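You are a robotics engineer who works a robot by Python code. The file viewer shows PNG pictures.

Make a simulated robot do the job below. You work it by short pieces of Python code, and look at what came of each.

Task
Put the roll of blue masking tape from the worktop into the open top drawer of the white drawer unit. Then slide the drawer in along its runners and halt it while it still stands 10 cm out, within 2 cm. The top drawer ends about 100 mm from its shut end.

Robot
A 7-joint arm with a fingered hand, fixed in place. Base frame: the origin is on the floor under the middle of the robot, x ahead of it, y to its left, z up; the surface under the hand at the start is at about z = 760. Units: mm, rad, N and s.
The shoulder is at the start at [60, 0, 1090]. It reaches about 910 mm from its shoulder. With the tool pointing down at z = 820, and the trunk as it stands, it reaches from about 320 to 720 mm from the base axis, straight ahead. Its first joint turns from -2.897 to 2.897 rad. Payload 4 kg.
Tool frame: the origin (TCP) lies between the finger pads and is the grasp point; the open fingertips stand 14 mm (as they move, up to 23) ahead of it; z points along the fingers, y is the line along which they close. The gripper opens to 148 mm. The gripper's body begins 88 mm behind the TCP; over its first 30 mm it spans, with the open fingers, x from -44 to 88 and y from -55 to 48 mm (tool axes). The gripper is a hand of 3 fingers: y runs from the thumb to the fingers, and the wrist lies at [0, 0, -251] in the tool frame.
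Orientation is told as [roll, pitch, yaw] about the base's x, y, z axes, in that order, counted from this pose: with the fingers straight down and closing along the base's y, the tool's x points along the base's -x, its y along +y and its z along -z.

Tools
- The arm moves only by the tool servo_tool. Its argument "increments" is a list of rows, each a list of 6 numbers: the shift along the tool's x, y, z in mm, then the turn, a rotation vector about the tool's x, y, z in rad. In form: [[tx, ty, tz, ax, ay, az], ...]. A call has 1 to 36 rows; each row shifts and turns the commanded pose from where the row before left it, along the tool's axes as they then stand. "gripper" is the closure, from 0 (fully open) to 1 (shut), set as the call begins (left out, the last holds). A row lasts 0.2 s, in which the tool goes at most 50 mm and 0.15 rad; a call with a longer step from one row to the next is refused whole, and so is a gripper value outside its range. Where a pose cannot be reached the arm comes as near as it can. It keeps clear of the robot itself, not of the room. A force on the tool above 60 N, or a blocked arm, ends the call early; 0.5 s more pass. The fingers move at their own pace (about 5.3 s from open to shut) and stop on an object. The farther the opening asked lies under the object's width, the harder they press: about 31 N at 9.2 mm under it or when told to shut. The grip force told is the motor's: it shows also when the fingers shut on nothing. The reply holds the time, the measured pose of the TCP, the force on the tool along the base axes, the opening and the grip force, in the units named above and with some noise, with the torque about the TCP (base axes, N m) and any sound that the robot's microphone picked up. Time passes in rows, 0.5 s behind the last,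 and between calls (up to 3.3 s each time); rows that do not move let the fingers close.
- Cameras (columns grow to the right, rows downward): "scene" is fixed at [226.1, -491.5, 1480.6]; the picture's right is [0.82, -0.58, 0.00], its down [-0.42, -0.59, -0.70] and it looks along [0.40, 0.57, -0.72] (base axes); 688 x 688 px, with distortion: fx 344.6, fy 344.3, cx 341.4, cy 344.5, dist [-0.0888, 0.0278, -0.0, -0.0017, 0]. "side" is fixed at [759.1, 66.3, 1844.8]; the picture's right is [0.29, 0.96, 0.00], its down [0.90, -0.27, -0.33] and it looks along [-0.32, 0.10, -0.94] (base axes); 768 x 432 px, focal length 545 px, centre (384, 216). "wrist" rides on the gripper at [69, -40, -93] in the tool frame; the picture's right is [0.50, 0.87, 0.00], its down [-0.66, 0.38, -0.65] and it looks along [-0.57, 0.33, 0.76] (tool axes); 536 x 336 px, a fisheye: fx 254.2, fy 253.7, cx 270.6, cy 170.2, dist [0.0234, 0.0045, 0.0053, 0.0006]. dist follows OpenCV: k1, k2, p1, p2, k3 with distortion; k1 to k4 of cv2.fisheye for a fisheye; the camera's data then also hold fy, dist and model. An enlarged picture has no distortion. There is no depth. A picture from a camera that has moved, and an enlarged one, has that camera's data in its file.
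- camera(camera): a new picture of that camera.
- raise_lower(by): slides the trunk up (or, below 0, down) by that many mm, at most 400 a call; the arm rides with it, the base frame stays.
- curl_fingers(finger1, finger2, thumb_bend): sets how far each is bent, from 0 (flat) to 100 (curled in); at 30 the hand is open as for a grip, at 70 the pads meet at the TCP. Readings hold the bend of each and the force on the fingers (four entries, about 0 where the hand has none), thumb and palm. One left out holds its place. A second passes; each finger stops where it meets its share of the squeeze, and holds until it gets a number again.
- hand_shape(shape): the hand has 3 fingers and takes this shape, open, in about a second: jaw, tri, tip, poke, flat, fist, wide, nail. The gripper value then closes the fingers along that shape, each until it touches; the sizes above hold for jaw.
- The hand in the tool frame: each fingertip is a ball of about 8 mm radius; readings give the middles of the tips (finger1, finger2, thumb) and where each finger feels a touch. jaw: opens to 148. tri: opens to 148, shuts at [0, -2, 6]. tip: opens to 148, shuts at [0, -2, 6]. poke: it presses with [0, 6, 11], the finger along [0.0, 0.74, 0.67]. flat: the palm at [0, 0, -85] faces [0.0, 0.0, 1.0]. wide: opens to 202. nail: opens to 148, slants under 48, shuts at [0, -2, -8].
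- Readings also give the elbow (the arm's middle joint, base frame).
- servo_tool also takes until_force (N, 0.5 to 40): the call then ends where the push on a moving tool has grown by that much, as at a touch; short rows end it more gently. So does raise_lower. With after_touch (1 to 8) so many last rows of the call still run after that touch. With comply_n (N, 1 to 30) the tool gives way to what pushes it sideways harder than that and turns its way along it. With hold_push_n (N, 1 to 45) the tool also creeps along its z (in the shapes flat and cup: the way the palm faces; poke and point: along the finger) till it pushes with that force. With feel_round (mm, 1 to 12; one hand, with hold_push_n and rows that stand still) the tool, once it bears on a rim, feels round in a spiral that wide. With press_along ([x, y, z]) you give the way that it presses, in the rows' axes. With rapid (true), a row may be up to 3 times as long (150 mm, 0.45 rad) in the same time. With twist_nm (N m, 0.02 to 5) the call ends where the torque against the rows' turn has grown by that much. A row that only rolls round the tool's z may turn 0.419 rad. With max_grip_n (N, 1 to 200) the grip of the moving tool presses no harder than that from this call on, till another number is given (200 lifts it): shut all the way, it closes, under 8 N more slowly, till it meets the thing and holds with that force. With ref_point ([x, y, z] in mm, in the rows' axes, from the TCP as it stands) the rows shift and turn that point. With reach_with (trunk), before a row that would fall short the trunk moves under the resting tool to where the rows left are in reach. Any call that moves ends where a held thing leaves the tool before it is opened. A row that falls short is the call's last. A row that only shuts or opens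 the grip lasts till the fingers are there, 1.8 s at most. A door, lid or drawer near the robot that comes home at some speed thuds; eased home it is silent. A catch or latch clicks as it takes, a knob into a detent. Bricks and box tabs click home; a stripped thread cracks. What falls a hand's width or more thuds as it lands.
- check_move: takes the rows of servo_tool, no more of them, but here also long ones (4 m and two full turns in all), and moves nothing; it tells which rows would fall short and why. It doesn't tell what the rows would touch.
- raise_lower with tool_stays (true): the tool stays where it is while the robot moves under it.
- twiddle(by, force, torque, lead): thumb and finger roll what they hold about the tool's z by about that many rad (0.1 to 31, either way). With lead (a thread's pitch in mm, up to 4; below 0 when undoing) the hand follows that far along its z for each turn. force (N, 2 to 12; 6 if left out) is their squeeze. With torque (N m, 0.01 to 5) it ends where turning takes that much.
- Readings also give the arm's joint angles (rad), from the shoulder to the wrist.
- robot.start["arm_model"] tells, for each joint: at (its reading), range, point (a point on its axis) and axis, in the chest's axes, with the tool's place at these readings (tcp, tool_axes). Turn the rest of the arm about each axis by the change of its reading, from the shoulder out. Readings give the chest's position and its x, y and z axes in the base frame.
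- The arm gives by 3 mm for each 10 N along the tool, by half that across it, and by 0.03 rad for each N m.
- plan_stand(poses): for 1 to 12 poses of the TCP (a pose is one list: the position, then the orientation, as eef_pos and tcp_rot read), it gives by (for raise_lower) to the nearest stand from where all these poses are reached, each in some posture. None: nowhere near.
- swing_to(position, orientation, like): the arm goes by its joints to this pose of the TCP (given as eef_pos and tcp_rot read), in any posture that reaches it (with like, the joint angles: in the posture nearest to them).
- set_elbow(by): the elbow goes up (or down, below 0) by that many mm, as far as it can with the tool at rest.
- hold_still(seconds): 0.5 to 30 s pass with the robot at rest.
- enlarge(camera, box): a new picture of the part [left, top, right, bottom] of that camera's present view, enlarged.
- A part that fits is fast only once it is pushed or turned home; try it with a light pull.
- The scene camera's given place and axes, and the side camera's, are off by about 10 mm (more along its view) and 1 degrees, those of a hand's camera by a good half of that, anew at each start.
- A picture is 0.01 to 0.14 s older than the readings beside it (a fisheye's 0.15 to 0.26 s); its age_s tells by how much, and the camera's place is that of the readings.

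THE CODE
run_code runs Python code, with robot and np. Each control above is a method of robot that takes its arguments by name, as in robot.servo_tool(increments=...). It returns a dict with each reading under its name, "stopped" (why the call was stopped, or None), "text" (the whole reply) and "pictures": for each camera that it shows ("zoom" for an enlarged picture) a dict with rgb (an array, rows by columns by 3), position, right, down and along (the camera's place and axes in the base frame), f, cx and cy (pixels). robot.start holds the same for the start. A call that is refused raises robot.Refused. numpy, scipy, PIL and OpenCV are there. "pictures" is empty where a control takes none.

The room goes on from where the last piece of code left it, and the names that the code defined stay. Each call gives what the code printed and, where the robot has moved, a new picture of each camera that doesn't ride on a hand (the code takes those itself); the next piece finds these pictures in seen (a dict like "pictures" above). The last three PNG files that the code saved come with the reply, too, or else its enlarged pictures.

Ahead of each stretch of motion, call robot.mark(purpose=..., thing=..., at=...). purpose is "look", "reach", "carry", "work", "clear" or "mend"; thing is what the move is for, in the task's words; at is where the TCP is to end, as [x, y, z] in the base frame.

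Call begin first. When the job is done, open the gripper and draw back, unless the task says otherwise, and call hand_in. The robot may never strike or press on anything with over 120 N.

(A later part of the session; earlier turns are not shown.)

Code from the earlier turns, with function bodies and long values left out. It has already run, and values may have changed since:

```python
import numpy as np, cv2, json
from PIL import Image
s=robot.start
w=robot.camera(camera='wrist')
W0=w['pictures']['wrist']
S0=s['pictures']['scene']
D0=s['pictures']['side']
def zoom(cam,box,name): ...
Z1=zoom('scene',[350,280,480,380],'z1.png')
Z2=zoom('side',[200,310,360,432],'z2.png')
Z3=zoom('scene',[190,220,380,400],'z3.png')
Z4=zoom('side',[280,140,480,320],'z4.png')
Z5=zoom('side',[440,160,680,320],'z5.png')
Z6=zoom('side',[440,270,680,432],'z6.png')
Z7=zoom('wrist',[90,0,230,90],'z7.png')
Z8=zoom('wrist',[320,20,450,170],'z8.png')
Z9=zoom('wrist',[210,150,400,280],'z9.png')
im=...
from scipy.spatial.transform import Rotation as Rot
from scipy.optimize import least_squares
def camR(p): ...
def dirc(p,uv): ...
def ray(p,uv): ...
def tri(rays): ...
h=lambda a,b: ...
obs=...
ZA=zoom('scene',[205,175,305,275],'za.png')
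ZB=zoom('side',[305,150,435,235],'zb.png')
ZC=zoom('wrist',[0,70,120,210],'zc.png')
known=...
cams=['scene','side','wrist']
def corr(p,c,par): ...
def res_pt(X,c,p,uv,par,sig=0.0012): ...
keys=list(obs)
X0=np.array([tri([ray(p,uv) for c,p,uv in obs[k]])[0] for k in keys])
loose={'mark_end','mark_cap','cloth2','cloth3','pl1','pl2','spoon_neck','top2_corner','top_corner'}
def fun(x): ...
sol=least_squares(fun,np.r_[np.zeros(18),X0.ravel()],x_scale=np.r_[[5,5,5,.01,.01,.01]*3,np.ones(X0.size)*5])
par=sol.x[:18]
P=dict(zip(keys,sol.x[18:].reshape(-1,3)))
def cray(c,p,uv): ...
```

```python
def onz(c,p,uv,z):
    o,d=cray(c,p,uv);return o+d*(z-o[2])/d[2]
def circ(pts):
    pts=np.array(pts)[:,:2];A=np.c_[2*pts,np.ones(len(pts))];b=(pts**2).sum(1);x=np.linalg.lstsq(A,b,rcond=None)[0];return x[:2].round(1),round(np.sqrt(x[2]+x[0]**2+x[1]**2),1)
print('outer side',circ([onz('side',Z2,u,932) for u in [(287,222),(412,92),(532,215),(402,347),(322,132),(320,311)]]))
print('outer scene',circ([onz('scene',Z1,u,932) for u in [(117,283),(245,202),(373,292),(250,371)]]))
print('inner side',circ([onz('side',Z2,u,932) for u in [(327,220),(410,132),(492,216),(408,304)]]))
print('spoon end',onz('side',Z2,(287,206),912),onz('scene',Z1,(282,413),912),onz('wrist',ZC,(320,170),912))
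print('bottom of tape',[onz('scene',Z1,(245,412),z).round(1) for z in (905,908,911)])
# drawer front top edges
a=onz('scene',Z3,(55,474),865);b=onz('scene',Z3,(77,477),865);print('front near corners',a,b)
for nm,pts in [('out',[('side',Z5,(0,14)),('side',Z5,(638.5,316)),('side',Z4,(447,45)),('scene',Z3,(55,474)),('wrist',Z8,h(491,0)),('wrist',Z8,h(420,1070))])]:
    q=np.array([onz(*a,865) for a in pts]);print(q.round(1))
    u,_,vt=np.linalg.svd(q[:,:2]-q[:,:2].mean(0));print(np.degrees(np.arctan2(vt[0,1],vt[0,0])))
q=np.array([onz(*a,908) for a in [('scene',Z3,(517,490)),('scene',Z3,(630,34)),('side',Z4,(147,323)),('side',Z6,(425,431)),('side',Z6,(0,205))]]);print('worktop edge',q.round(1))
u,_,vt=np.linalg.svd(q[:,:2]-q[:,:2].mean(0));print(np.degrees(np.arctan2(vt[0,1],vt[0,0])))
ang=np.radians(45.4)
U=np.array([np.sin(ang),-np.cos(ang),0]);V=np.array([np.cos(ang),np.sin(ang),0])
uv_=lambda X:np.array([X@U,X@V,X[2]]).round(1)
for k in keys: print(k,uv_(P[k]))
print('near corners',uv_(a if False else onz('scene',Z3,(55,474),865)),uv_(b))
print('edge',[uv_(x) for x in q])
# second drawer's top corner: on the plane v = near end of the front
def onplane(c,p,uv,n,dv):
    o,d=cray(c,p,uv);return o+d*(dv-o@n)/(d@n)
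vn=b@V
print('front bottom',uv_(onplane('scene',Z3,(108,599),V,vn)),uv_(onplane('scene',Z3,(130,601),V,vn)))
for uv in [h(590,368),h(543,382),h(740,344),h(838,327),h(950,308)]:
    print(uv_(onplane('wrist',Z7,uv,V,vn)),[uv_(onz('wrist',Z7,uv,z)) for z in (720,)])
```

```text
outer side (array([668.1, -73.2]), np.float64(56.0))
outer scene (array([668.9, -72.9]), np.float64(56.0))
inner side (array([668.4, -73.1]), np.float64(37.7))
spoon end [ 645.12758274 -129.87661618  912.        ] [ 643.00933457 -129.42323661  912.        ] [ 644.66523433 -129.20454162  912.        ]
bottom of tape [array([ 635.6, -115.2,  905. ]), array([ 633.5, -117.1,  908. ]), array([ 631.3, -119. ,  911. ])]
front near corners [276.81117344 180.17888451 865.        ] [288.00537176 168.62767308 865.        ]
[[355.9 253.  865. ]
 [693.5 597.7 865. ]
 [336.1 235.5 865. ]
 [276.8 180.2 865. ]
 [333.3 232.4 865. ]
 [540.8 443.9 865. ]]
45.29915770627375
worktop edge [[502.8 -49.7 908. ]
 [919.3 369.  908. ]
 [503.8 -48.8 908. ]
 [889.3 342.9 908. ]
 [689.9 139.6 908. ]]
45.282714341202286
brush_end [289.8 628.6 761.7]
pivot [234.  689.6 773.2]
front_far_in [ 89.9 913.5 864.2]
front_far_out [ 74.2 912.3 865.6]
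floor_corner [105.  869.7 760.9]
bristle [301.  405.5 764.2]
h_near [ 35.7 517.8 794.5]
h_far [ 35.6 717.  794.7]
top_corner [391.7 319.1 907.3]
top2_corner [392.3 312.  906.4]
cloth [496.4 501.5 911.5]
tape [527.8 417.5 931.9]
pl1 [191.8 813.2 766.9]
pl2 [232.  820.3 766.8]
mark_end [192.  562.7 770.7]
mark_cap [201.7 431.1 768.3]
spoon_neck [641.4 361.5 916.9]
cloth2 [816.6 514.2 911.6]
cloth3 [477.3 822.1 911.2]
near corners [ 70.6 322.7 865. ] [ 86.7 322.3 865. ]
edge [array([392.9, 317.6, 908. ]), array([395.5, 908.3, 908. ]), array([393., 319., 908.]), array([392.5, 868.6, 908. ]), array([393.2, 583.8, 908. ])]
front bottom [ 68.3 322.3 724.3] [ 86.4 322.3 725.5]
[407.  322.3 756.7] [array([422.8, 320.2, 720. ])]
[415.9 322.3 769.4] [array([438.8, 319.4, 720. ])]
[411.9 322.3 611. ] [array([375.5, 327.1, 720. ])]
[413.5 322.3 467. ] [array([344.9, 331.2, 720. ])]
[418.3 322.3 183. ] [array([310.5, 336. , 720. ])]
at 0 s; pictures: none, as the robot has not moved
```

```python
ang=np.radians(45.2)
U=np.array([np.sin(ang),-np.cos(ang),0]);V=np.array([np.cos(ang),np.sin(ang),0]);Zv=np.array([0,0,1.])
B=lambda u,v,z:u*U+v*V+z*Zv
R0=np.diag([-1.,1,-1])
def Rof(rpy): return Rot.from_euler('xyz',rpy).as_matrix()@R0
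def rpy(R): return Rot.from_matrix(R@R0.T).as_euler('xyz')
def pose(r): return np.array(r['eef_pos'],float),Rof(r['tcp_rot'])
def rows_from(p0,Ra,poses):
    rows=[];p,R=p0,Ra
    for q,Q in poses:
        rows.append([*map(float,R.T@(q-p)),*map(float,Rot.from_matrix(R.T@Q).as_rotvec())]);p,R=q,Q
    return rows
def rounded(pts,rad):
    pts=[np.array(p,float) for p in pts];out=[pts[0]]
    for i in range(1,len(pts)-1):
        a,b,c=pts[i-1:i+2];rr=rad[i-1] if hasattr(rad,'__len__') else rad
        la,lc=np.linalg.norm(a-b),np.linalg.norm(c-b)
        s=b+(a-b)/la*min(rr,la*(.95 if i==1 else .5));e=b+(c-b)/lc*min(rr,lc*(.95 if i==len(pts)-2 else .5))
        out+=[(1-t)**2*s+2*t*(1-t)*b+t*t*e for t in np.linspace(0,1,20)]
    out.append(pts[-1]);return np.array(out)
def path(pts,Ra,Rb,n,rad=40,rspan=(0,1)):
    c=rounded(pts,rad);L=np.r_[0,np.cumsum(np.linalg.norm(np.diff(c,axis=0),axis=1))]
    rv=Rot.from_matrix(Ra.T@Rb).as_rotvec();out=[]
    for i in range(1,n+1):
        t=i/n;s_=t*t*(3-2*t)
        q=np.array([np.interp(s_*L[-1],L,c[:,j]) for j in range(3)])
        k=np.clip((s_-rspan[0])/(rspan[1]-rspan[0]),0,1)
        out.append((q,Ra@Rot.from_rotvec(rv*k).as_matrix()))
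    return out
def show(r,keys=('stopped','time','eef_pos','tcp_rot','force','torque','gripper_width','grip_force','bend','finger forces','fingertips','joint angles','elbow')):
    for k in keys: print(k,r.get(k))
Rg=Rof([0,0,np.radians(65)])
Ct=np.array([668.5,-73.1,0])
G=Ct+51*Rg[:,1]+934*Zv
print(G)
p0,Ra=pose(w if 'eef_pos' in w else s)
pre=G+60*Zv
ps=path([p0,G+125*Zv,pre],Ra,Rg,16,rad=70)
rows=rows_from(p0,Ra,ps)
print(robot.check_move(increments=rows)['text'])
Rh=Rot.from_rotvec(-V*np.radians(50)).as_matrix()@Rof([0,0,ang])
print(Rh[:,2],Rh[:,2]@U,rpy(Rh))
seq=[(pre,Rg),(G,Rg),(G+50*Zv,Rg),(B(270,500,985),Rg),(B(270,500,830),Rg),(B(325,500,786),Rg),(B(300,500,900),Rg),(B(100,617,950),Rh),(B(-20,617,850),Rh),(B(28,617,800),Rh),(B(280,617,800),Rh)]
print(robot.check_move(increments=rows_from(p0,Ra,seq))['text'])
print('cam box',tri([cray('scene',ZA,(145,200)),cray('side',D0,h(646,218))]))
print('tab',onz('scene',Z1,(116,268),932))
```

```text
[622.27830286 -51.54646865 934.        ]
every row is in reach
fingertips at the last pose, as now bent (base frame): [[555.0, -98.0, 988.0], [615.0, 31.0, 989.0], [696.0, -85.0, 988.0]]
[ 0.54356272 -0.53978112 -0.64278761] 0.766044443118978 [-0.87266463  0.          0.78888882]
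every row is in reach
fingertips at the last pose, as now bent (base frame): [[567.0, 206.0, 765.0], [667.0, 307.0, 765.0], [673.0, 201.0, 860.0]]
cam box (array([ 391.44619701,   91.7231438 , 1221.47817714]), [0.0, 0.0])
tab [628.8695817  -32.04926485 932.        ]
at 0 s; pictures: scene, side
```

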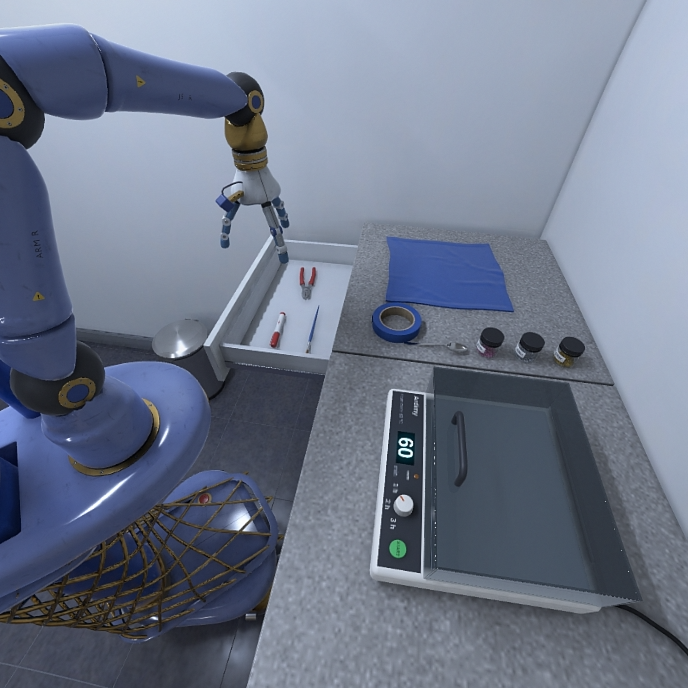

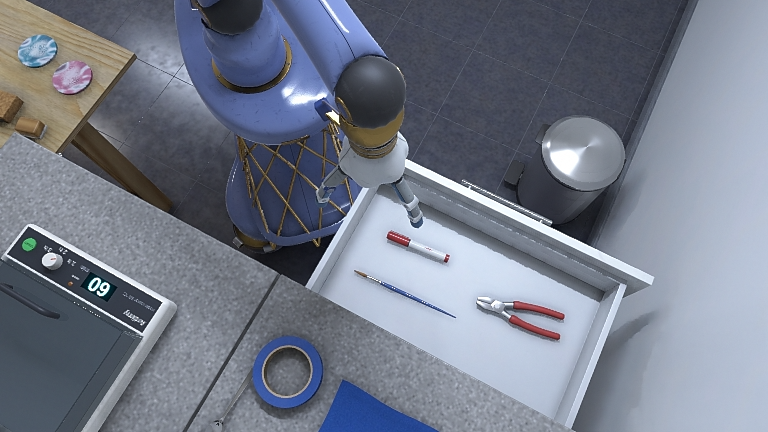

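```python
robot.mark(purpose='reach',thing='roll of blue masking tape',at=[round(float(x),1) for x in G])
r=robot.servo_tool(increments=rows,gripper=0.62)
show(r)
w1=robot.camera(camera='wrist');W1=w1['pictures']['wrist']
Image.fromarray(W1['rgb']).resize((1072,672),Image.LANCZOS).save('w.png')
ZD=zoom('scene',[335,230,455,350],'zd.png')
ZE=zoom('wrist',[120,0,340,200],'ze.png')
```

```text
stopped None
time 3.6
eef_pos [621.2, -50.4, 995.2]
tcp_rot [0.006, 0.001, 1.138]
force [0.1, -0.2, 0.6]
torque [0.03, 0.01, 0.0]
gripper_width 55.8
grip_force 0.1
bend [55.0, 55.0, 55.0]
finger forces [0.1, 0.0, 0.1, 0.0, 0.0, 0.0]
fingertips [[30.7, 18.2, 5.7], [-30.9, 17.2, 5.3], [-0.1, -36.3, 6.0]]
joint angles [0.141, 0.714, 0.089, 1.203, -0.061, 1.232, -2.761]
elbow [306.7, -32.7, 1315.4]
zd.png (688, 688, 3) {'position': array([ 226.1, -491.5, 1480.6]), 'right': array([ 0.8151, -0.5793,  0.    ]), 'down': array([-0.4162, -0.5856, -0.6956]), 'along': array([ 0.403 ,  0.567 , -0.7184]), 'f': 1934.7, 'cx': 35.9, 'cy': 656.5, 'age_s': 0.068}
ze.png (536, 536, 3) {'position': array([ 629.4, -129.1, 1087.6]), 'right': array([-0.996 , -0.0891,  0.0065]), 'down': array([-0.0633,  0.7544,  0.6534]), 'along': array([-0.0631,  0.6503, -0.757 ]), 'f': 478.8, 'cx': 379.2, 'cy': 450.8, 'age_s': 0.215}
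at 4 s; pictures: scene, side, w.png, zd.png, ze.png
```

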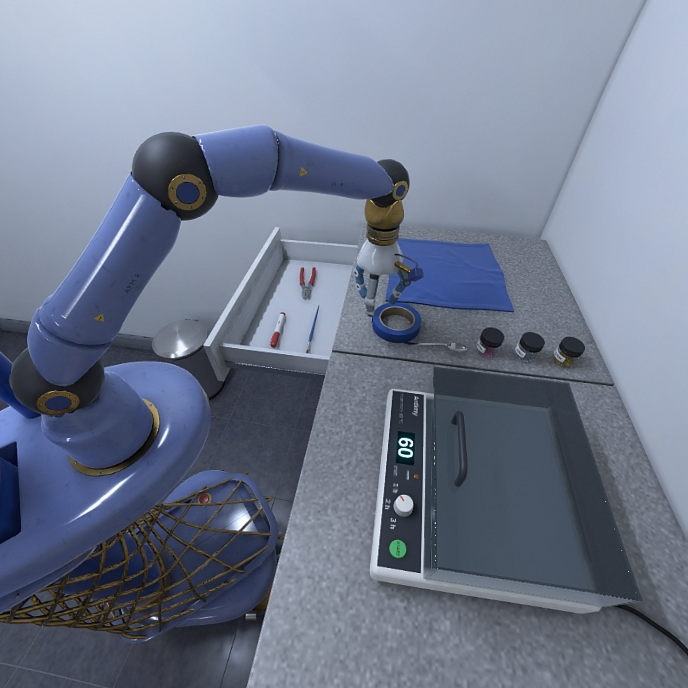

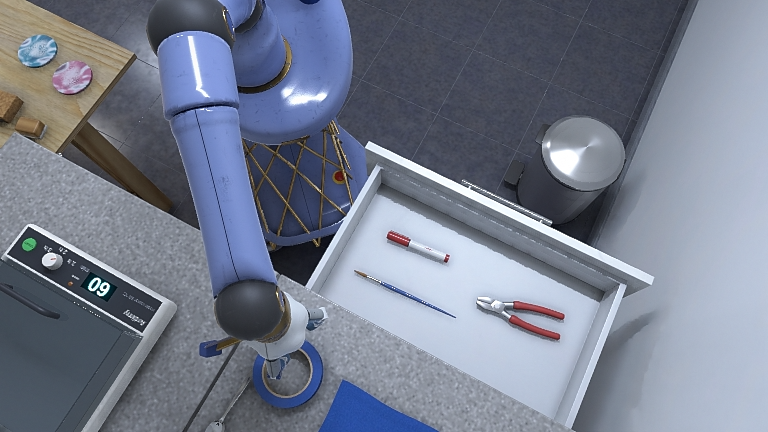

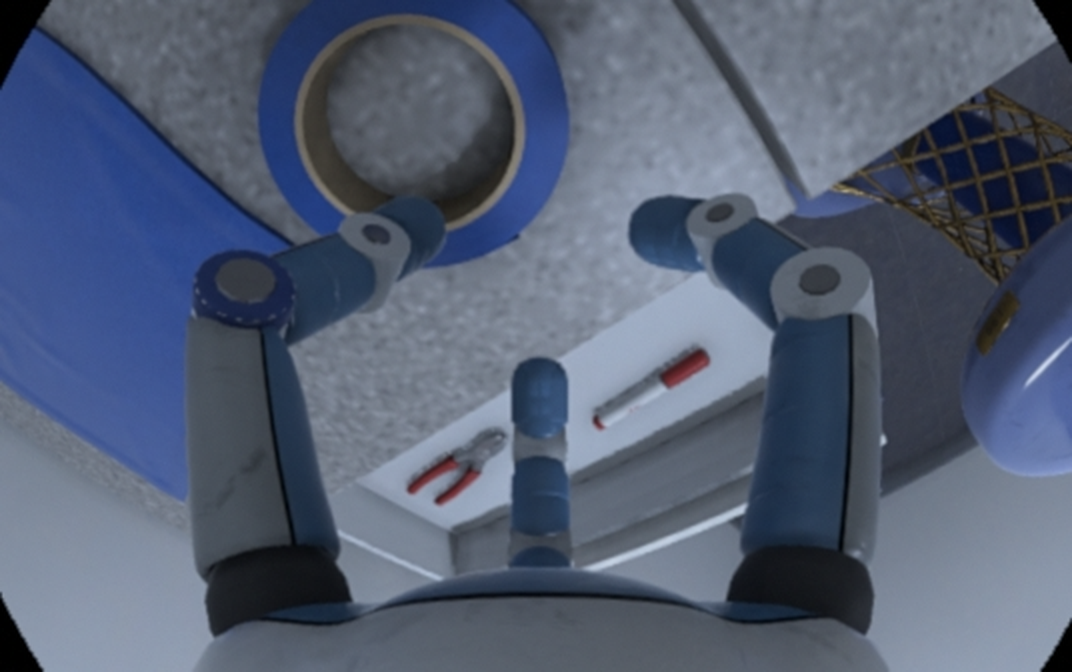

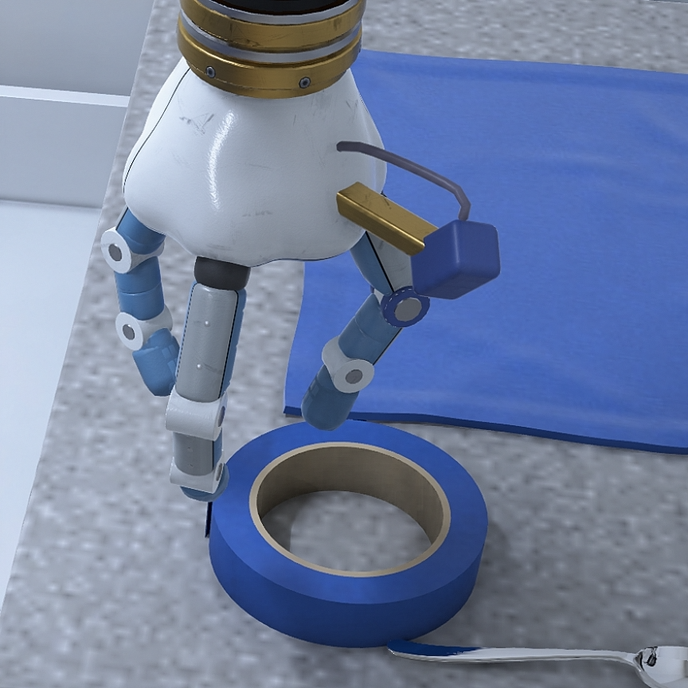

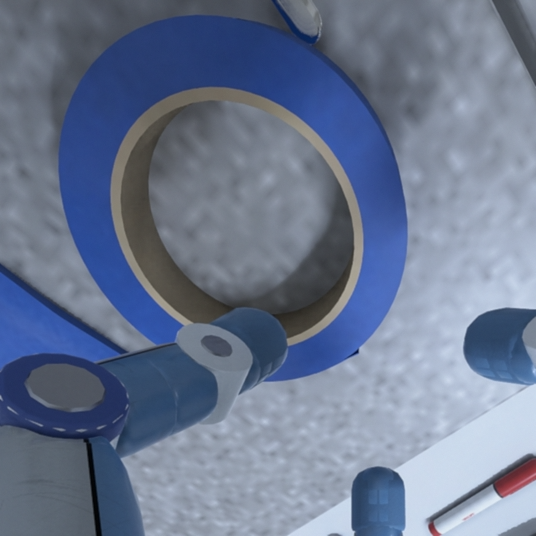

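```python
p1,R1=pose(w1);print(p1,w1['tcp_rot'])
def proj(c,p,X):
    o,R=corr(p,c,par);v=R.T@(np.array(X)-o)
    K=np.array([[p['f'],0,p['cx']],[0,p.get('fy',p['f']),p['cy']],[0,0,1]])
    if p.get('model')=='fisheye': return cv2.fisheye.projectPoints(v.reshape(1,1,3),np.zeros(3),np.zeros(3),K,np.array(p['dist']))[0].ravel()
    if p.get('model')=='radial': return cv2.projectPoints(v.reshape(1,1,3),np.zeros(3),np.zeros(3),K,np.array(p['dist']))[0].ravel()
    return (K@v)[:2]/v[2]
tips=[p1+R1@np.array(t) for t in [(31,18,6),(-31,18,6),(0,-36,6)]]
for t in tips: print(proj('scene',ZD,t).round(),proj('wrist',ZE,t).round(),(2*proj('wrist',W1,t)).round())
ring=[(111,190),(212,87),(363,245),(300,340),(130,128),(300,120),(135,275)]
for z in (928,932,936): print(z,circ([onz('wrist',ZE,u,z) for u in ring]),circ([onz('side',Z2,u,z) for u in [(320,220),(410,125.5),(499,216),(408,311)]]),circ([onz('scene',ZD,u,z) for u in [(250,503),(345,442),(450,515),(352,577)]]))
for k in ['top_corner','pivot','pl1','pl2','floor_corner','mark_end','mark_cap']: print(k,(2*proj('wrist',W1,P[k])).round())
im=ZE['rgb'].copy()
for rad,z in [(56,932),(37.7,932),(37.7,908)]:
    for a in np.linspace(0,2*np.pi,40):
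        q=proj('wrist',ZE,Ct+[rad*np.cos(a),rad*np.sin(a),z]);cv2.circle(im,(int(round(q[0])),int(round(q[1]))),1,(255,255,0),-1)
Image.fromarray(im).resize((1072,1072)).save('ov.png')
```

```text
Traceback (most recent call last):
  File "code10", line 2, in <module>
    p1,R1=pose(w1);print(p1,w1['tcp_rot'])
          ~~~~^^^^
  File "code8", line 8, in pose
    def pose(r): return np.array(r['eef_pos'],float),Rof(r['tcp_rot'])
                                 ~^^^^^^^^^^^
KeyError: 'eef_pos'
at 4 s; pictures: none, as the robot has not moved
```

```python
p1,R1=pose(r)
def proj(c,p,X):
    o,R=corr(p,c,par);v=R.T@(np.array(X)-o)
    K=np.array([[p['f'],0,p['cx']],[0,p.get('fy',p['f']),p['cy']],[0,0,1]])
    if p.get('model')=='fisheye': return cv2.fisheye.projectPoints(v.reshape(1,1,3),np.zeros(3),np.zeros(3),K,np.array(p['dist']))[0].ravel()
    if p.get('model')=='radial': return cv2.projectPoints(v.reshape(1,1,3),np.zeros(3),np.zeros(3),K,np.array(p['dist']))[0].ravel()
    return (K@v)[:2]/v[2]
tips=[p1+R1@np.array(t) for t in [(31,18,6),(-31,18,6),(0,-36,6)]]
for t in tips: print(proj('scene',ZD,t).round(),proj('wrist',ZE,t).round(),(2*proj('wrist',W1,t)).round())
ring=[(111,190),(212,87),(363,245),(300,340),(130,128),(300,120),(135,275)]
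for z in (928,932,936): print(z,circ([onz('wrist',ZE,u,z) for u in ring]),circ([onz('side',Z2,u,z) for u in [(320,220),(410,125.5),(499,216),(408,311)]]),circ([onz('scene',ZD,u,z) for u in [(250,503),(345,442),(450,515),(352,577)]]))
for k in ['top_corner','pivot','pl1','pl2','floor_corner','mark_end','mark_cap']: print(k,(2*proj('wrist',W1,P[k])).round())
im=ZE['rgb'].copy()
for rad,z in [(56,932),(37.7,932),(37.7,908)]:
    for a in np.linspace(0,2*np.pi,40):
        q=proj('wrist',ZE,Ct+[rad*np.cos(a),rad*np.sin(a),z]);cv2.circle(im,(int(round(q[0])),int(round(q[1]))),1,(255,255,0),-1)
Image.fromarray(im).resize((1072,1072)).save('ov.png')
```

```text
[207. 472.] [500. 358.] [665. 245.]
[169. 370.] [381. 499.] [543. 391.]
[323. 403.] [262. 357.] [420. 244.]
928 (array([670.9, -74.5]), np.float64(41.6)) (array([668. , -73.7]), np.float64(41.0)) (array([672.2, -70.3]), np.float64(41.1))
932 (array([670. , -75.9]), np.float64(40.7)) (array([668.4, -73.1]), np.float64(40.8)) (array([668.9, -73.3]), np.float64(40.8))
936 (array([669. , -77.2]), np.float64(39.7)) (array([668.8, -72.5]), np.float64(40.6)) (array([665.7, -76.4]), np.float64(40.5))
top_corner [799. 219.]
pivot [481. 457.]
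pl1 [438. 503.]
pl2 [410. 491.]
floor_corner [458. 535.]
mark_end [598. 426.]
mark_cap [706. 358.]
at 4 s; pictures: ov.png
```

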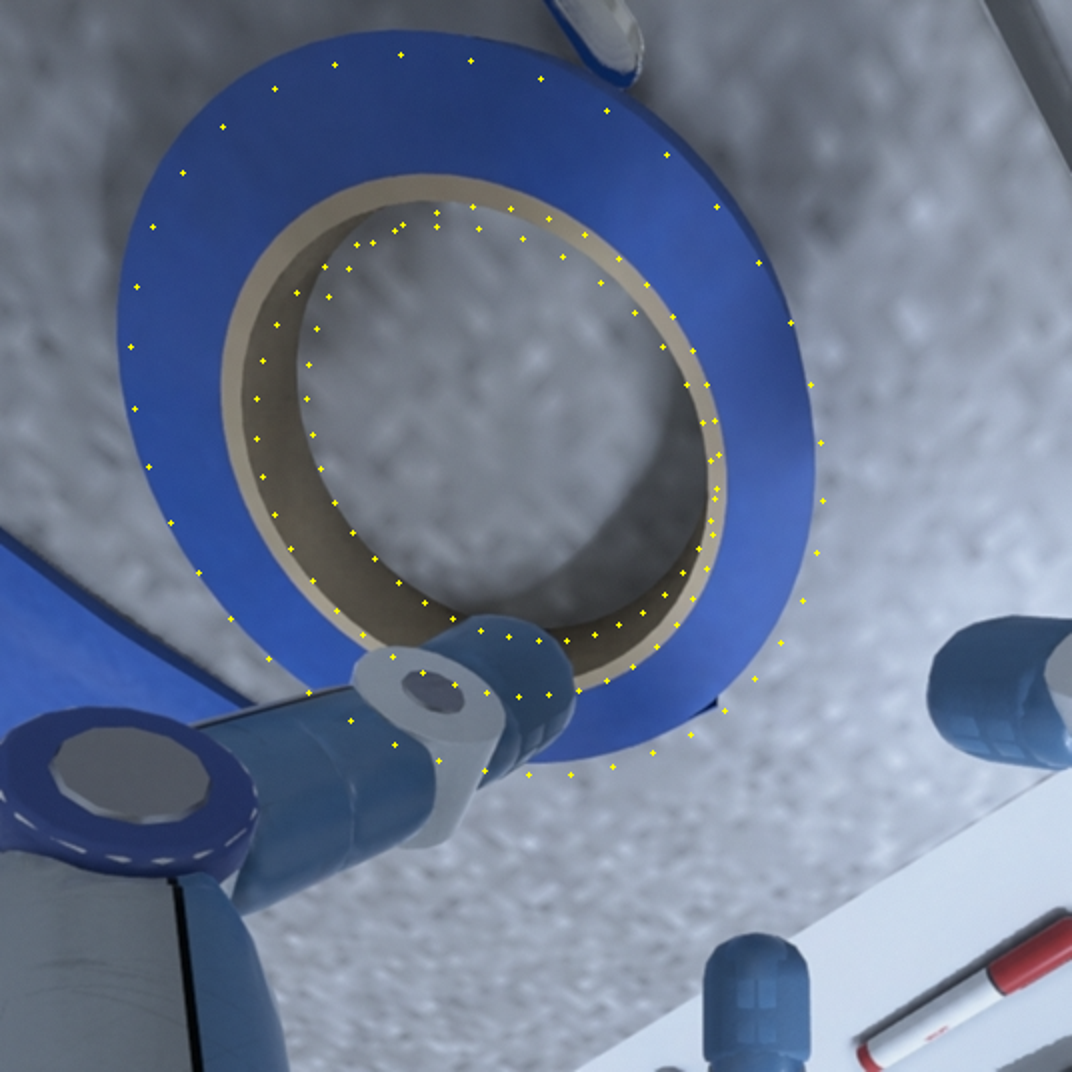

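```python
obs['top_corner'].append(('wrist',W1,h(797,213)))
obs['pivot'].append(('wrist',W1,h(480,454)))
obs['pl1'].append(('wrist',W1,h(440,500)))
obs['pl2'].append(('wrist',W1,h(412,489)))
obs['mark_end'].append(('wrist',ZE,(432,528)))
known+=[(tips[0],[('scene',ZD,(205,478)),('wrist',ZE,(495,343))]),(tips[1],[('scene',ZD,(165,374)),('wrist',ZE,(378,490))]),(tips[2],[('scene',ZD,(324,408)),('wrist',ZE,(254,341))])]
circ_obs=[('wrist',ZE,ring),('side',Z2,[(320,220),(410,125.5),(499,216),(408,311)]),('scene',ZD,[(250,503),(345,442),(450,515),(352,577)])]
def fun2(x):
    par=x[:18];X=x[18:-1].reshape(-1,3);rad=x[-1];r=[]
    for k,Xk in zip(keys,X):
        for c,p,uv in obs[k]: r+=list(res_pt(Xk,c,p,uv,par,0.005 if p is W1 else 0.003 if k in loose else 0.0012))
    for Xk,o in known:
        for c,p,uv in o: r+=list(res_pt(np.array(Xk),c,p,uv,par,0.012 if c=='wrist' else 0.003))
    for i,sc in enumerate([1,1,.55]):
        r+=list(par[6*i:6*i+3]/(np.array([7,7,14])*sc))+list(par[6*i+3:6*i+6]/(0.011*sc))
    P=dict(zip(keys,X))
    r+=[(P['h_near'][2]-P['h_far'][2])/1,(P['cloth'][2]-P['cloth2'][2])/1.5,(P['cloth'][2]-P['cloth3'][2])/1.5,(P['cloth'][2]-3-P['top_corner'][2])/2]
    for c,p,pts in circ_obs:
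        o,R=corr(p,c,par)
        for uv in pts:
            d=R@dirc(p,uv);q=o+d*(P['tape'][2]-o[2])/d[2];r.append((np.linalg.norm(q-P['tape'])-rad)/0.7)
    return np.array(r)
sol2=least_squares(fun2,np.r_[sol.x,40.8],x_scale=np.r_[[5,5,5,.01,.01,.01]*3,np.ones(X0.size+1)*5])
par=sol2.x[:18];print(par.reshape(3,6).round(4),sol2.cost,sol2.x[-1])
P=dict(zip(keys,sol2.x[18:-1].reshape(-1,3)))
for k in keys: print(k,P[k].round(1),uv_(P[k]),tri([cray(*a) for a in obs[k]])[1])
```

```text
[[-7.59120e+00 -1.76210e+00  1.36989e+01 -1.69000e-02 -1.90000e-03
   3.00000e-03]
 [-3.13700e-01  1.11190e+00 -5.44210e+00 -7.40000e-03 -2.30000e-03
   5.40000e-03]
 [ 1.17900e+00  9.53910e+00 -1.18581e+01 -2.90000e-03 -2.10000e-03
   0.00000e+00]] 13.986575410820267 40.82666639145141
brush_end [650.2 244.1 762.1] [289.3 631.4 762.1] [0.5, 0.2, 0.4]
pivot [653.8 327.3 772.8] [233.3 692.9 772.8] [0.9, 0.7, 0.3, 1.2]
front_far_in [709.1 588.8 863.6] [ 88.3 917.5 863.6] [0.2, 0.2]
front_far_out [697.1 599.1 865. ] [ 72.5 916.3 865. ] [0.1, 0.1]
floor_corner [689.1 546.8 759.8] [103.7 873.6 759.8] [0.2, 0.2]
bristle [500.4  77.1 765.2] [300.7 407.3 765.2] [0.0, 0.0]
h_near [390.6 345.3 794.4] [ 33.9 520.3 794.4] [0.3, 0.3]
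h_far [531.4 486.9 794.5] [ 34.  719.9 794.5] [0.5, 0.5]
top_corner [504.2 -48.3 909.2] [391.9 321.  909.2] [0.6, 0.5, 0.4, 0.7]
top2_corner [499.5 -53.8 908.2] [392.4 313.7 908.2] [0.4, 0.5, 0.3]
cloth [706.6   7.7 913.9] [496.  503.4 913.9] [0.2, 0.2]
tape [669.4 -74.1 934.7] [527.2 419.1 934.7] [0.1, 0.1]
pl1 [710.1 444.7 766.1] [190.5 815.9 766.1] [1.6, 1.1, 1.2, 3.1]
pl2 [743.6 421.2 766.6] [230.8 822.9 766.6] [1.0, 0.9, 1.0, 2.4]
mark_end [534.7 267.4 766.9] [191.  566.5 766.9] [1.8, 0.1, 0.2, 1.7]
mark_cap [447.9 165.9 767.6] [201.  433.3 767.6] [0.7, 1.2, 0.5]
spoon_neck [ 711.1 -193.7  920.7] [641.1 363.6 920.7] [0.7, 0.9, 1.0]
cloth2 [ 944.1 -208.5  914.5] [816.8 517.4 914.5] [1.0, 1.0]
cloth3 [918.1 249.3 913.7] [475.8 823.8 913.7] [0.2, 0.2]
at 4 s; pictures: none, as the robot has not moved
```

```python
Ct=np.array([669.3,-74,0])
G=Ct+50.5*Rg[:,1]+928*Zv
p1,R1=pose(r)
robot.mark(purpose='reach',thing='roll of blue masking tape',at=[round(float(x),1) for x in G])
r=robot.servo_tool(increments=rows_from(p1,R1,path([p1,G],R1,Rg,7)))
show(r,('stopped','eef_pos','tcp_rot','force','finger forces'))
if r['stopped'] is None and np.linalg.norm(r['force'])<4:
    r=robot.servo_tool(increments=[[0]*6]*2,gripper=1.0,max_grip_n=25)
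    print(r['text'])
W2=robot.camera(camera='wrist')['pictures']['wrist']
Image.fromarray(W2['rgb']).resize((1072,672),Image.LANCZOS).save('w.png')
ZD2=zoom('scene',[335,250,455,370],'zd.png')
```

```text
stopped None
eef_pos [623.8, -53.1, 927.6]
tcp_rot [-0.002, 0.003, 1.137]
force [-0.6, -0.9, -0.3]
finger forces [0.1, 0.0, 0.0, 0.0, 0.0, 0.0]
time: 7.8
eef_pos: [623.9, -53.0, 927.7]
tcp_rot: [-0.004, 0.003, 1.137]
force: [-0.4, 0.3, 0.1]
mean force: [0.14, 0.1, -0.11]
torque: [-0.03, -0.04, 0.0]
gripper_width: 20.0
grip_force: 25.6
shape: jaw
bend: [68.0, 71.0, 65.0]
finger forces: [17.2, 15.0, 0.1, 0.1, 25.6, 0.0]
fingertips: [[11.1, 9.9, 2.8], [-3.8, 10.3, 1.2], [-0.2, -16.5, 4.1]]
touch: [[8.7, 4.8, 4.3], [-2.9, 5.2, 3.5], [-1.5, -11.3, 5.3]]
joint angles: [0.129, 0.789, 0.061, 1.283, -0.056, 1.068, -2.765]
elbow: [322.9, -31.5, 1301.6]
joints allow a turn about the tool's z of: [6.283, -0.698]
trunk travel left (down, up): [-525.0, 65.0]
chest position: [0.3, -0.5, 1090.2]
chest axes: [[1.0, 0.0, -0.0001], [0.0, 1.0, -0.0001], [0.0001, 0.0001, 1.0]]
zd.png (688, 688, 3) {'position': array([ 226.1, -491.5, 1480.6]), 'right': array([ 0.8151, -0.5793,  0.    ]), 'down': array([-0.4162, -0.5856, -0.6956]), 'along': array([ 0.403 ,  0.567 , -0.7184]), 'f': 1943.0, 'cx': 35.8, 'cy': 542.3, 'age_s': 0.073}
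at 8 s; pictures: scene, side, w.png, zd.png
```

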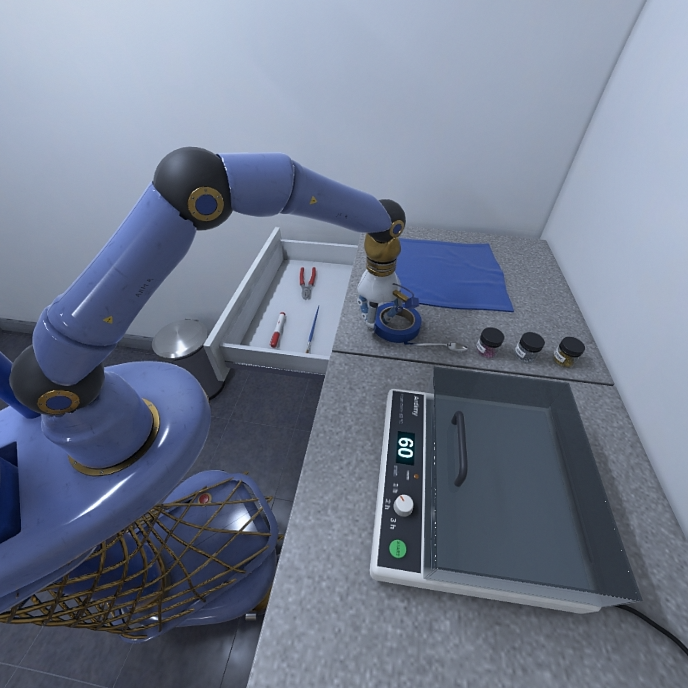

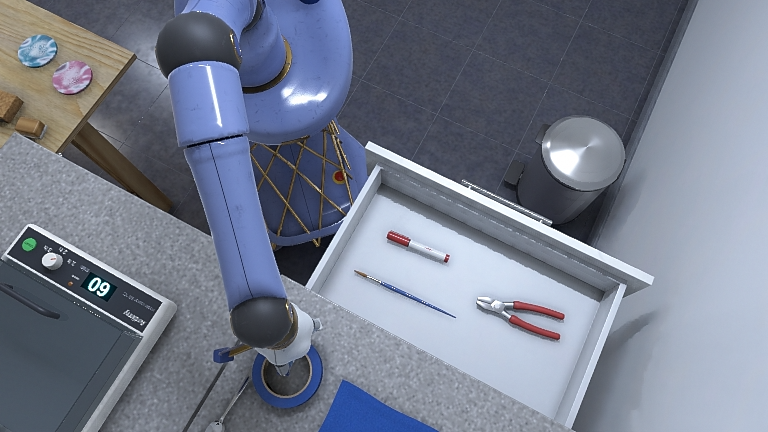

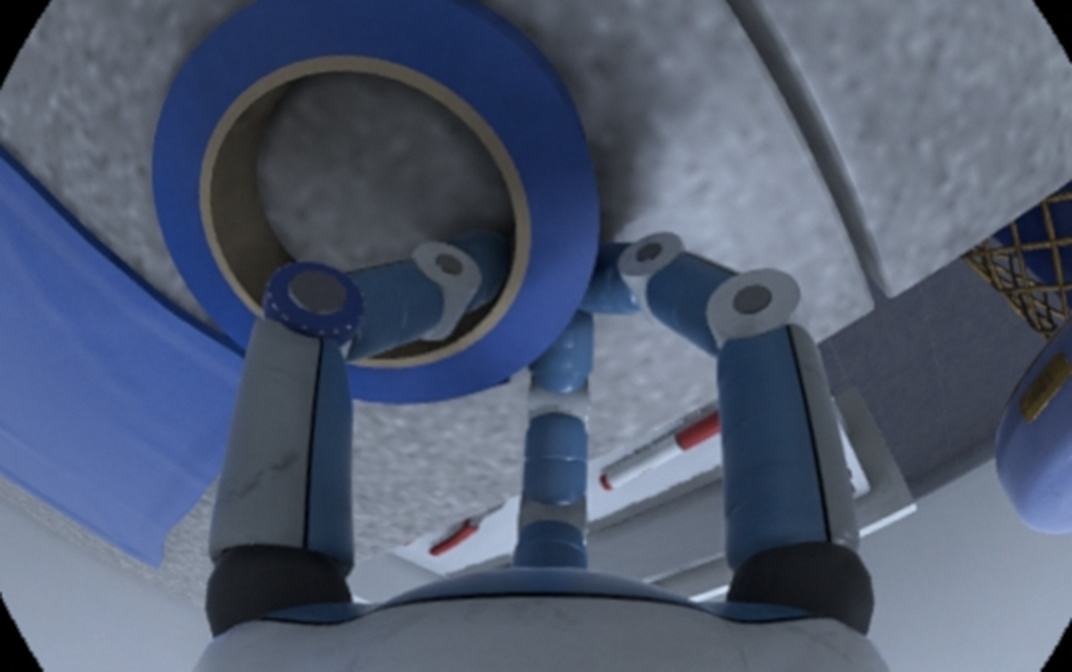

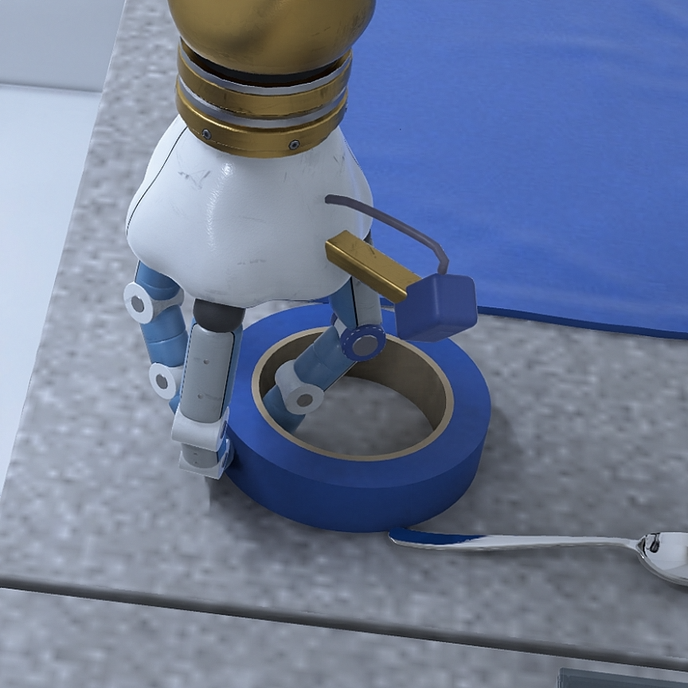

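```python
PL=B(325,500,778)
robot.mark(purpose='carry',thing='roll of blue masking tape',at=[round(float(x),1) for x in PL])
p1,R1=pose(r);print(uv_(p1))
q=p1+55*Zv-25*U+8*V
r=robot.servo_tool(increments=rows_from(p1,R1,path([p1,p1+45*Zv,q],R1,Rg,6,rad=20)))
print(r['text'])
W3=robot.camera(camera='wrist')['pictures']['wrist']
Image.fromarray(W3['rgb']).resize((1072,672),Image.LANCZOS).save('w.png')
ZD3=zoom('scene',[325,235,445,355],'zd.png')
```

```text
[480.  402.  927.7]
time: 9.5
eef_pos: [613.8, -28.5, 981.8]
tcp_rot: [-0.004, -0.005, 1.134]
force: [-1.1, 0.6, -0.4]
torque: [0.03, 0.05, 0.05]
gripper_width: 20.0
grip_force: 25.0
shape: jaw
bend: [69.0, 71.0, 64.0]
finger forces: [16.0, 15.6, 0.0, 0.0, 28.2, 0.1]
fingertips: [[10.2, 8.1, 3.6], [-5.4, 6.1, 2.2], [0.1, -18.2, 5.6]]
touch: [[9.1, 3.1, 6.7], [-4.8, 1.8, 7.9], [-1.0, -13.3, 5.2]]
joint angles: [0.105, 0.684, 0.082, 1.297, -0.054, 1.157, -2.726]
elbow: [299.7, -20.7, 1329.5]
joints allow a turn about the tool's z of: [6.283, -0.698]
trunk travel left (down, up): [-525.0, 65.0]
chest position: [0.5, -0.6, 1090.1]
chest axes: [[1.0, 0.0, -0.0002], [0.0, 1.0, 0.0], [0.0002, 0.0, 1.0]]
zd.png (688, 688, 3) {'position': array([ 226.1, -491.5, 1480.6]), 'right': array([ 0.8151, -0.5793,  0.    ]), 'down': array([-0.4162, -0.5856, -0.6956]), 'along': array([ 0.403 ,  0.567 , -0.7184]), 'f': 1940.2, 'cx': 93.2, 'cy': 628.0, 'age_s': 0.055}
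at 9 s; pictures: scene, side, w.png, zd.png
```

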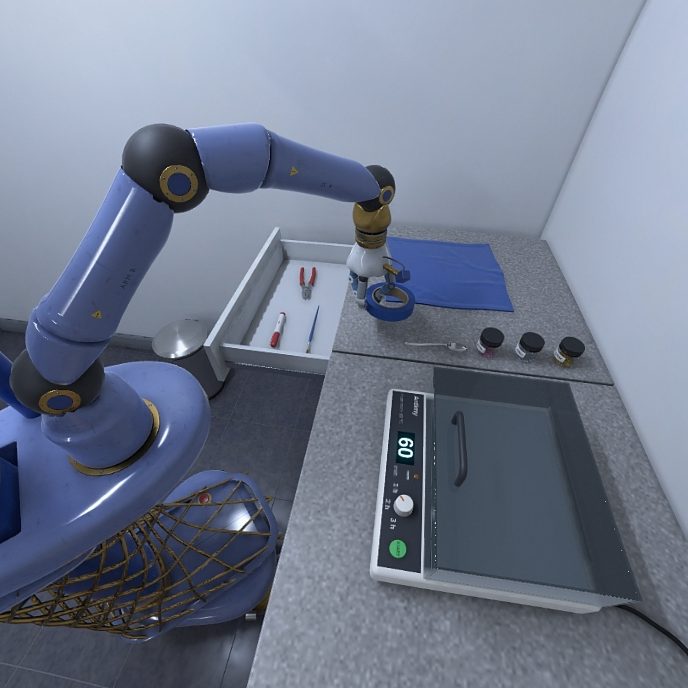

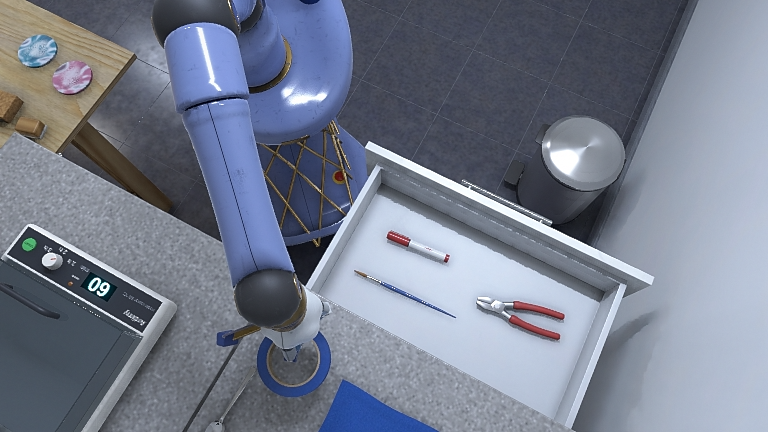

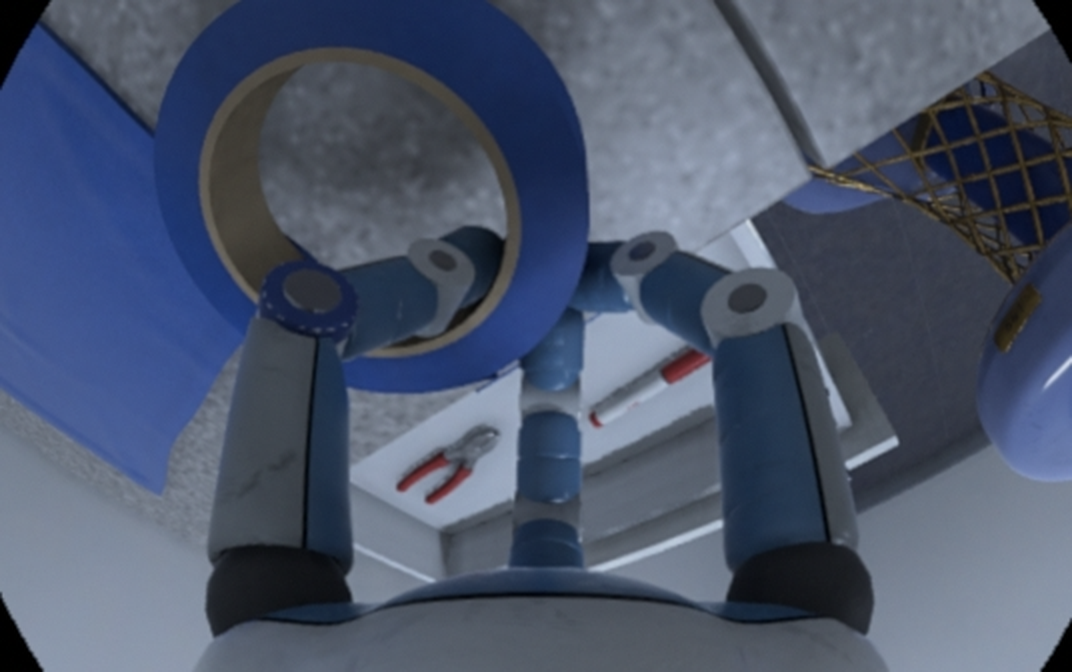

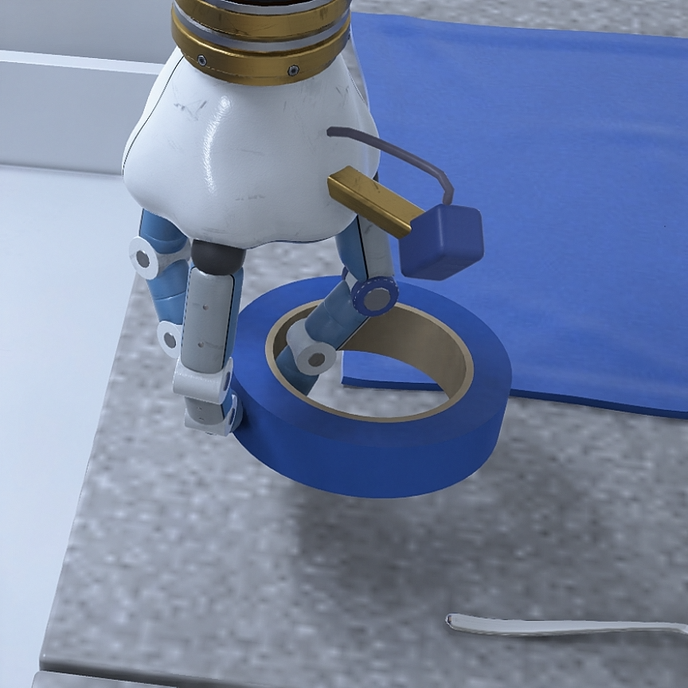

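```python
def fit_ring(views,c0):
    def f(x):
        c=x[:3];n=np.array([x[3],x[4],1]);n/=np.linalg.norm(n);rr=[]
        for cam,p,pts,rad in views:
            for uv in pts:
                o,d=cray(cam,p,uv);q=o+d*((c-o)@n)/(d@n);rr.append(np.linalg.norm(q-c)-rad)
        return rr
    so=least_squares(f,np.r_[c0,0,0],x_scale=[1,1,1,.02,.02]);n=np.array([so.x[3],so.x[4],1]);n/=np.linalg.norm(n)
    return so.x[:3],n,np.abs(so.fun).max()
p1,R1=pose(r)
vw=('wrist',W3,[h(199,180),h(335,47),h(521,232),h(400,357),h(240,83),h(450,92),h(490,318),h(228,272)],40.8)
vs=('scene',ZD3,[(265,350),(474,372),(378,421),(310,304),(300,400),(440,410),(430,315)],40.8)
for vv in ([vw],[vs],[vw,vs]):
    c,n,e=fit_ring(vv,p1-50*R1[:,1]);print((R1.T@(c-p1)).round(1),(R1.T@n).round(3),np.degrees(np.arccos(n[2])).round(1),round(e,2),uv_(c-p1))
print('brush',[uv_(onz('side',Z4,u,764)) for u in [(322,313.5),(350,331),(385,348),(420,364),(480,393),(566,428)]])
print('pliers',[uv_(onz('side',Z6,u,766)) for u in [(162,90),(185,108),(220,117),(250,140),(310,168),(380,187)]])
ZS=zoom('side',[230,300,360,420],'zs.png')
```

```text
[  2.7 -51.5  -9.2] [-0.032 -0.055 -0.998] 3.3 0.31 [49.4 14.9  9.4]
[  4.6 -51.3  -8. ] [-0.054 -0.044 -0.998] 3.6 0.18 [49.8 13.   8.2]
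[  2.6 -51.7  -7.3] [-0.03  -0.046 -0.998] 2.8 1.98 [49.5 15.   7.5]
brush [array([300.5, 407.1, 764. ]), array([302.8, 435.3, 764. ]), array([301.8, 468.2, 764. ]), array([300.2, 500.5, 764. ]), array([298.5, 555.7, 764. ]), array([291.3, 631.3, 764. ])]
pliers [array([246.3, 655.6, 766. ]), array([250.5, 676.3, 766. ]), array([244.5, 702. , 766. ]), array([249.6, 728.4, 766. ]), array([247.8, 775.4, 766. ]), array([236.7, 825.9, 766. ])]
zs.png (432, 768, 3) {'position': array([ 759.1,   66.3, 1844.8]), 'right': array([0.2878, 0.9577, 0.    ]), 'down': array([ 0.9039, -0.2716, -0.3305]), 'along': array([-0.3165,  0.0951, -0.9438]), 'f': 1963.5, 'cx': 704.4, 'cy': -302.4, 'age_s': 0.081}
at 9 s; pictures: zs.png
```

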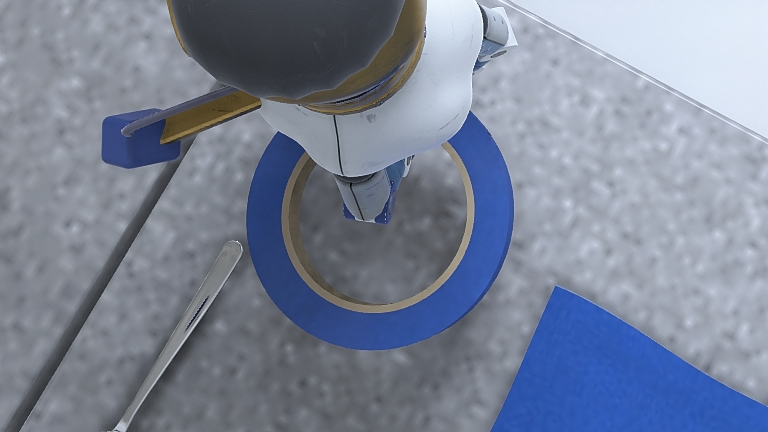

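```python
print('worktop underside',[uv_(onplane('wrist',Z7,u,U,392.5)) for u in (h(420,367),h(820,1072))])
zb=min(onplane('wrist',Z7,u,U,392.5)[2] for u in (h(420,367),h(820,1072)))
p1,R1=pose(r)
PL=B(326,580,778)
ps=path([p1,B(266,565,982),B(266,580,825),B(326,580,791)],R1,Rg,20,rad=[55,30])
cl=[]
for q,_ in path([p1,B(266,565,982),B(266,580,825),B(326,580,791)],R1,Rg,200,rad=[55,30]):
    du=392.5-(q@U+106);dz=max(q[2]-20-909,zb-(q[2]+12))
    cl.append(np.hypot(max(du,0),max(dz,0)))
print('least clearance',min(cl))
rows=rows_from(p1,R1,ps);ck=robot.check_move(increments=rows);print(ck['text'])
if min(cl)>14 and 'every row' in ck['text']:
    robot.mark(purpose='carry',thing='roll of blue masking tape',at=[round(float(x),1) for x in PL])
    r=robot.servo_tool(increments=rows);print(r['text'])
    W4=robot.camera(camera='wrist')['pictures']['wrist']
    Image.fromarray(W4['rgb']).resize((1072,672),Image.LANCZOS).save('w.png')
    ZD4=zoom('scene',[260,230,400,370],'zd.png')
    ZS=zoom('side',[330,230,530,400],'zs.png')
```

```text
worktop underside [array([392.5, 321.1, 872.7]), array([392.5, 493.7, 872.9])]
least clearance 20.494563212244678
every row is in reach
fingertips at the last pose, as now bent (base frame): [[627.0, 175.0, 789.0], [635.0, 189.0, 790.0], [655.0, 173.0, 786.0]]
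time: 14.0
eef_pos: [635.8, 185.9, 794.1]
tcp_rot: [-0.048, 0.024, 1.105]
force: [-10.6, 14.8, 2.0]
torque: [-1.83, -1.26, -0.94]
gripper_width: 19.9
grip_force: 24.9
shape: jaw
bend: [69.0, 71.0, 64.0]
finger forces: [17.5, 16.0, 0.0, 0.0, 23.4, 0.0]
fingertips: [[7.9, 9.4, 2.6], [-3.5, 8.8, 1.0], [0.1, -17.0, 4.7]]
touch: [[6.5, 4.4, 4.5], [-3.4, 4.5, 5.6], [-1.4, -13.3, 4.8]]
joint angles: [-0.302, 1.117, 0.052, 1.082, -0.12, 0.929, -2.279]
elbow: [365.0, 95.7, 1206.0]
joints allow a turn about the tool's z of: [5.934, -0.873]
trunk travel left (down, up): [-525.0, 65.0]
chest position: [-1.2, 1.3, 1088.8]
chest axes: [[1.0, 0.0009, 0.001], [-0.0009, 1.0, -0.0013], [-0.001, 0.0013, 1.0]]
zd.png (688, 688, 3) {'position': array([ 226.1, -491.5, 1480.6]), 'right': array([ 0.8151, -0.5793,  0.    ]), 'down': array([-0.4162, -0.5856, -0.6956]), 'along': array([ 0.403 ,  0.567 , -0.7184]), 'f': 1670.7, 'cx': 399.5, 'cy': 563.4, 'age_s': 0.083}
zs.png (432, 768, 3) {'position': array([ 759.1,   66.3, 1844.8]), 'right': array([0.2878, 0.9577, 0.    ]), 'down': array([ 0.9039, -0.2716, -0.3305]), 'along': array([-0.3165,  0.0951, -0.9438]), 'f': 1386.0, 'cx': 267.1, 'cy': -35.6, 'age_s': 0.042}
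at 14 s; pictures: scene, side, w.png, zd.png, zs.png
```

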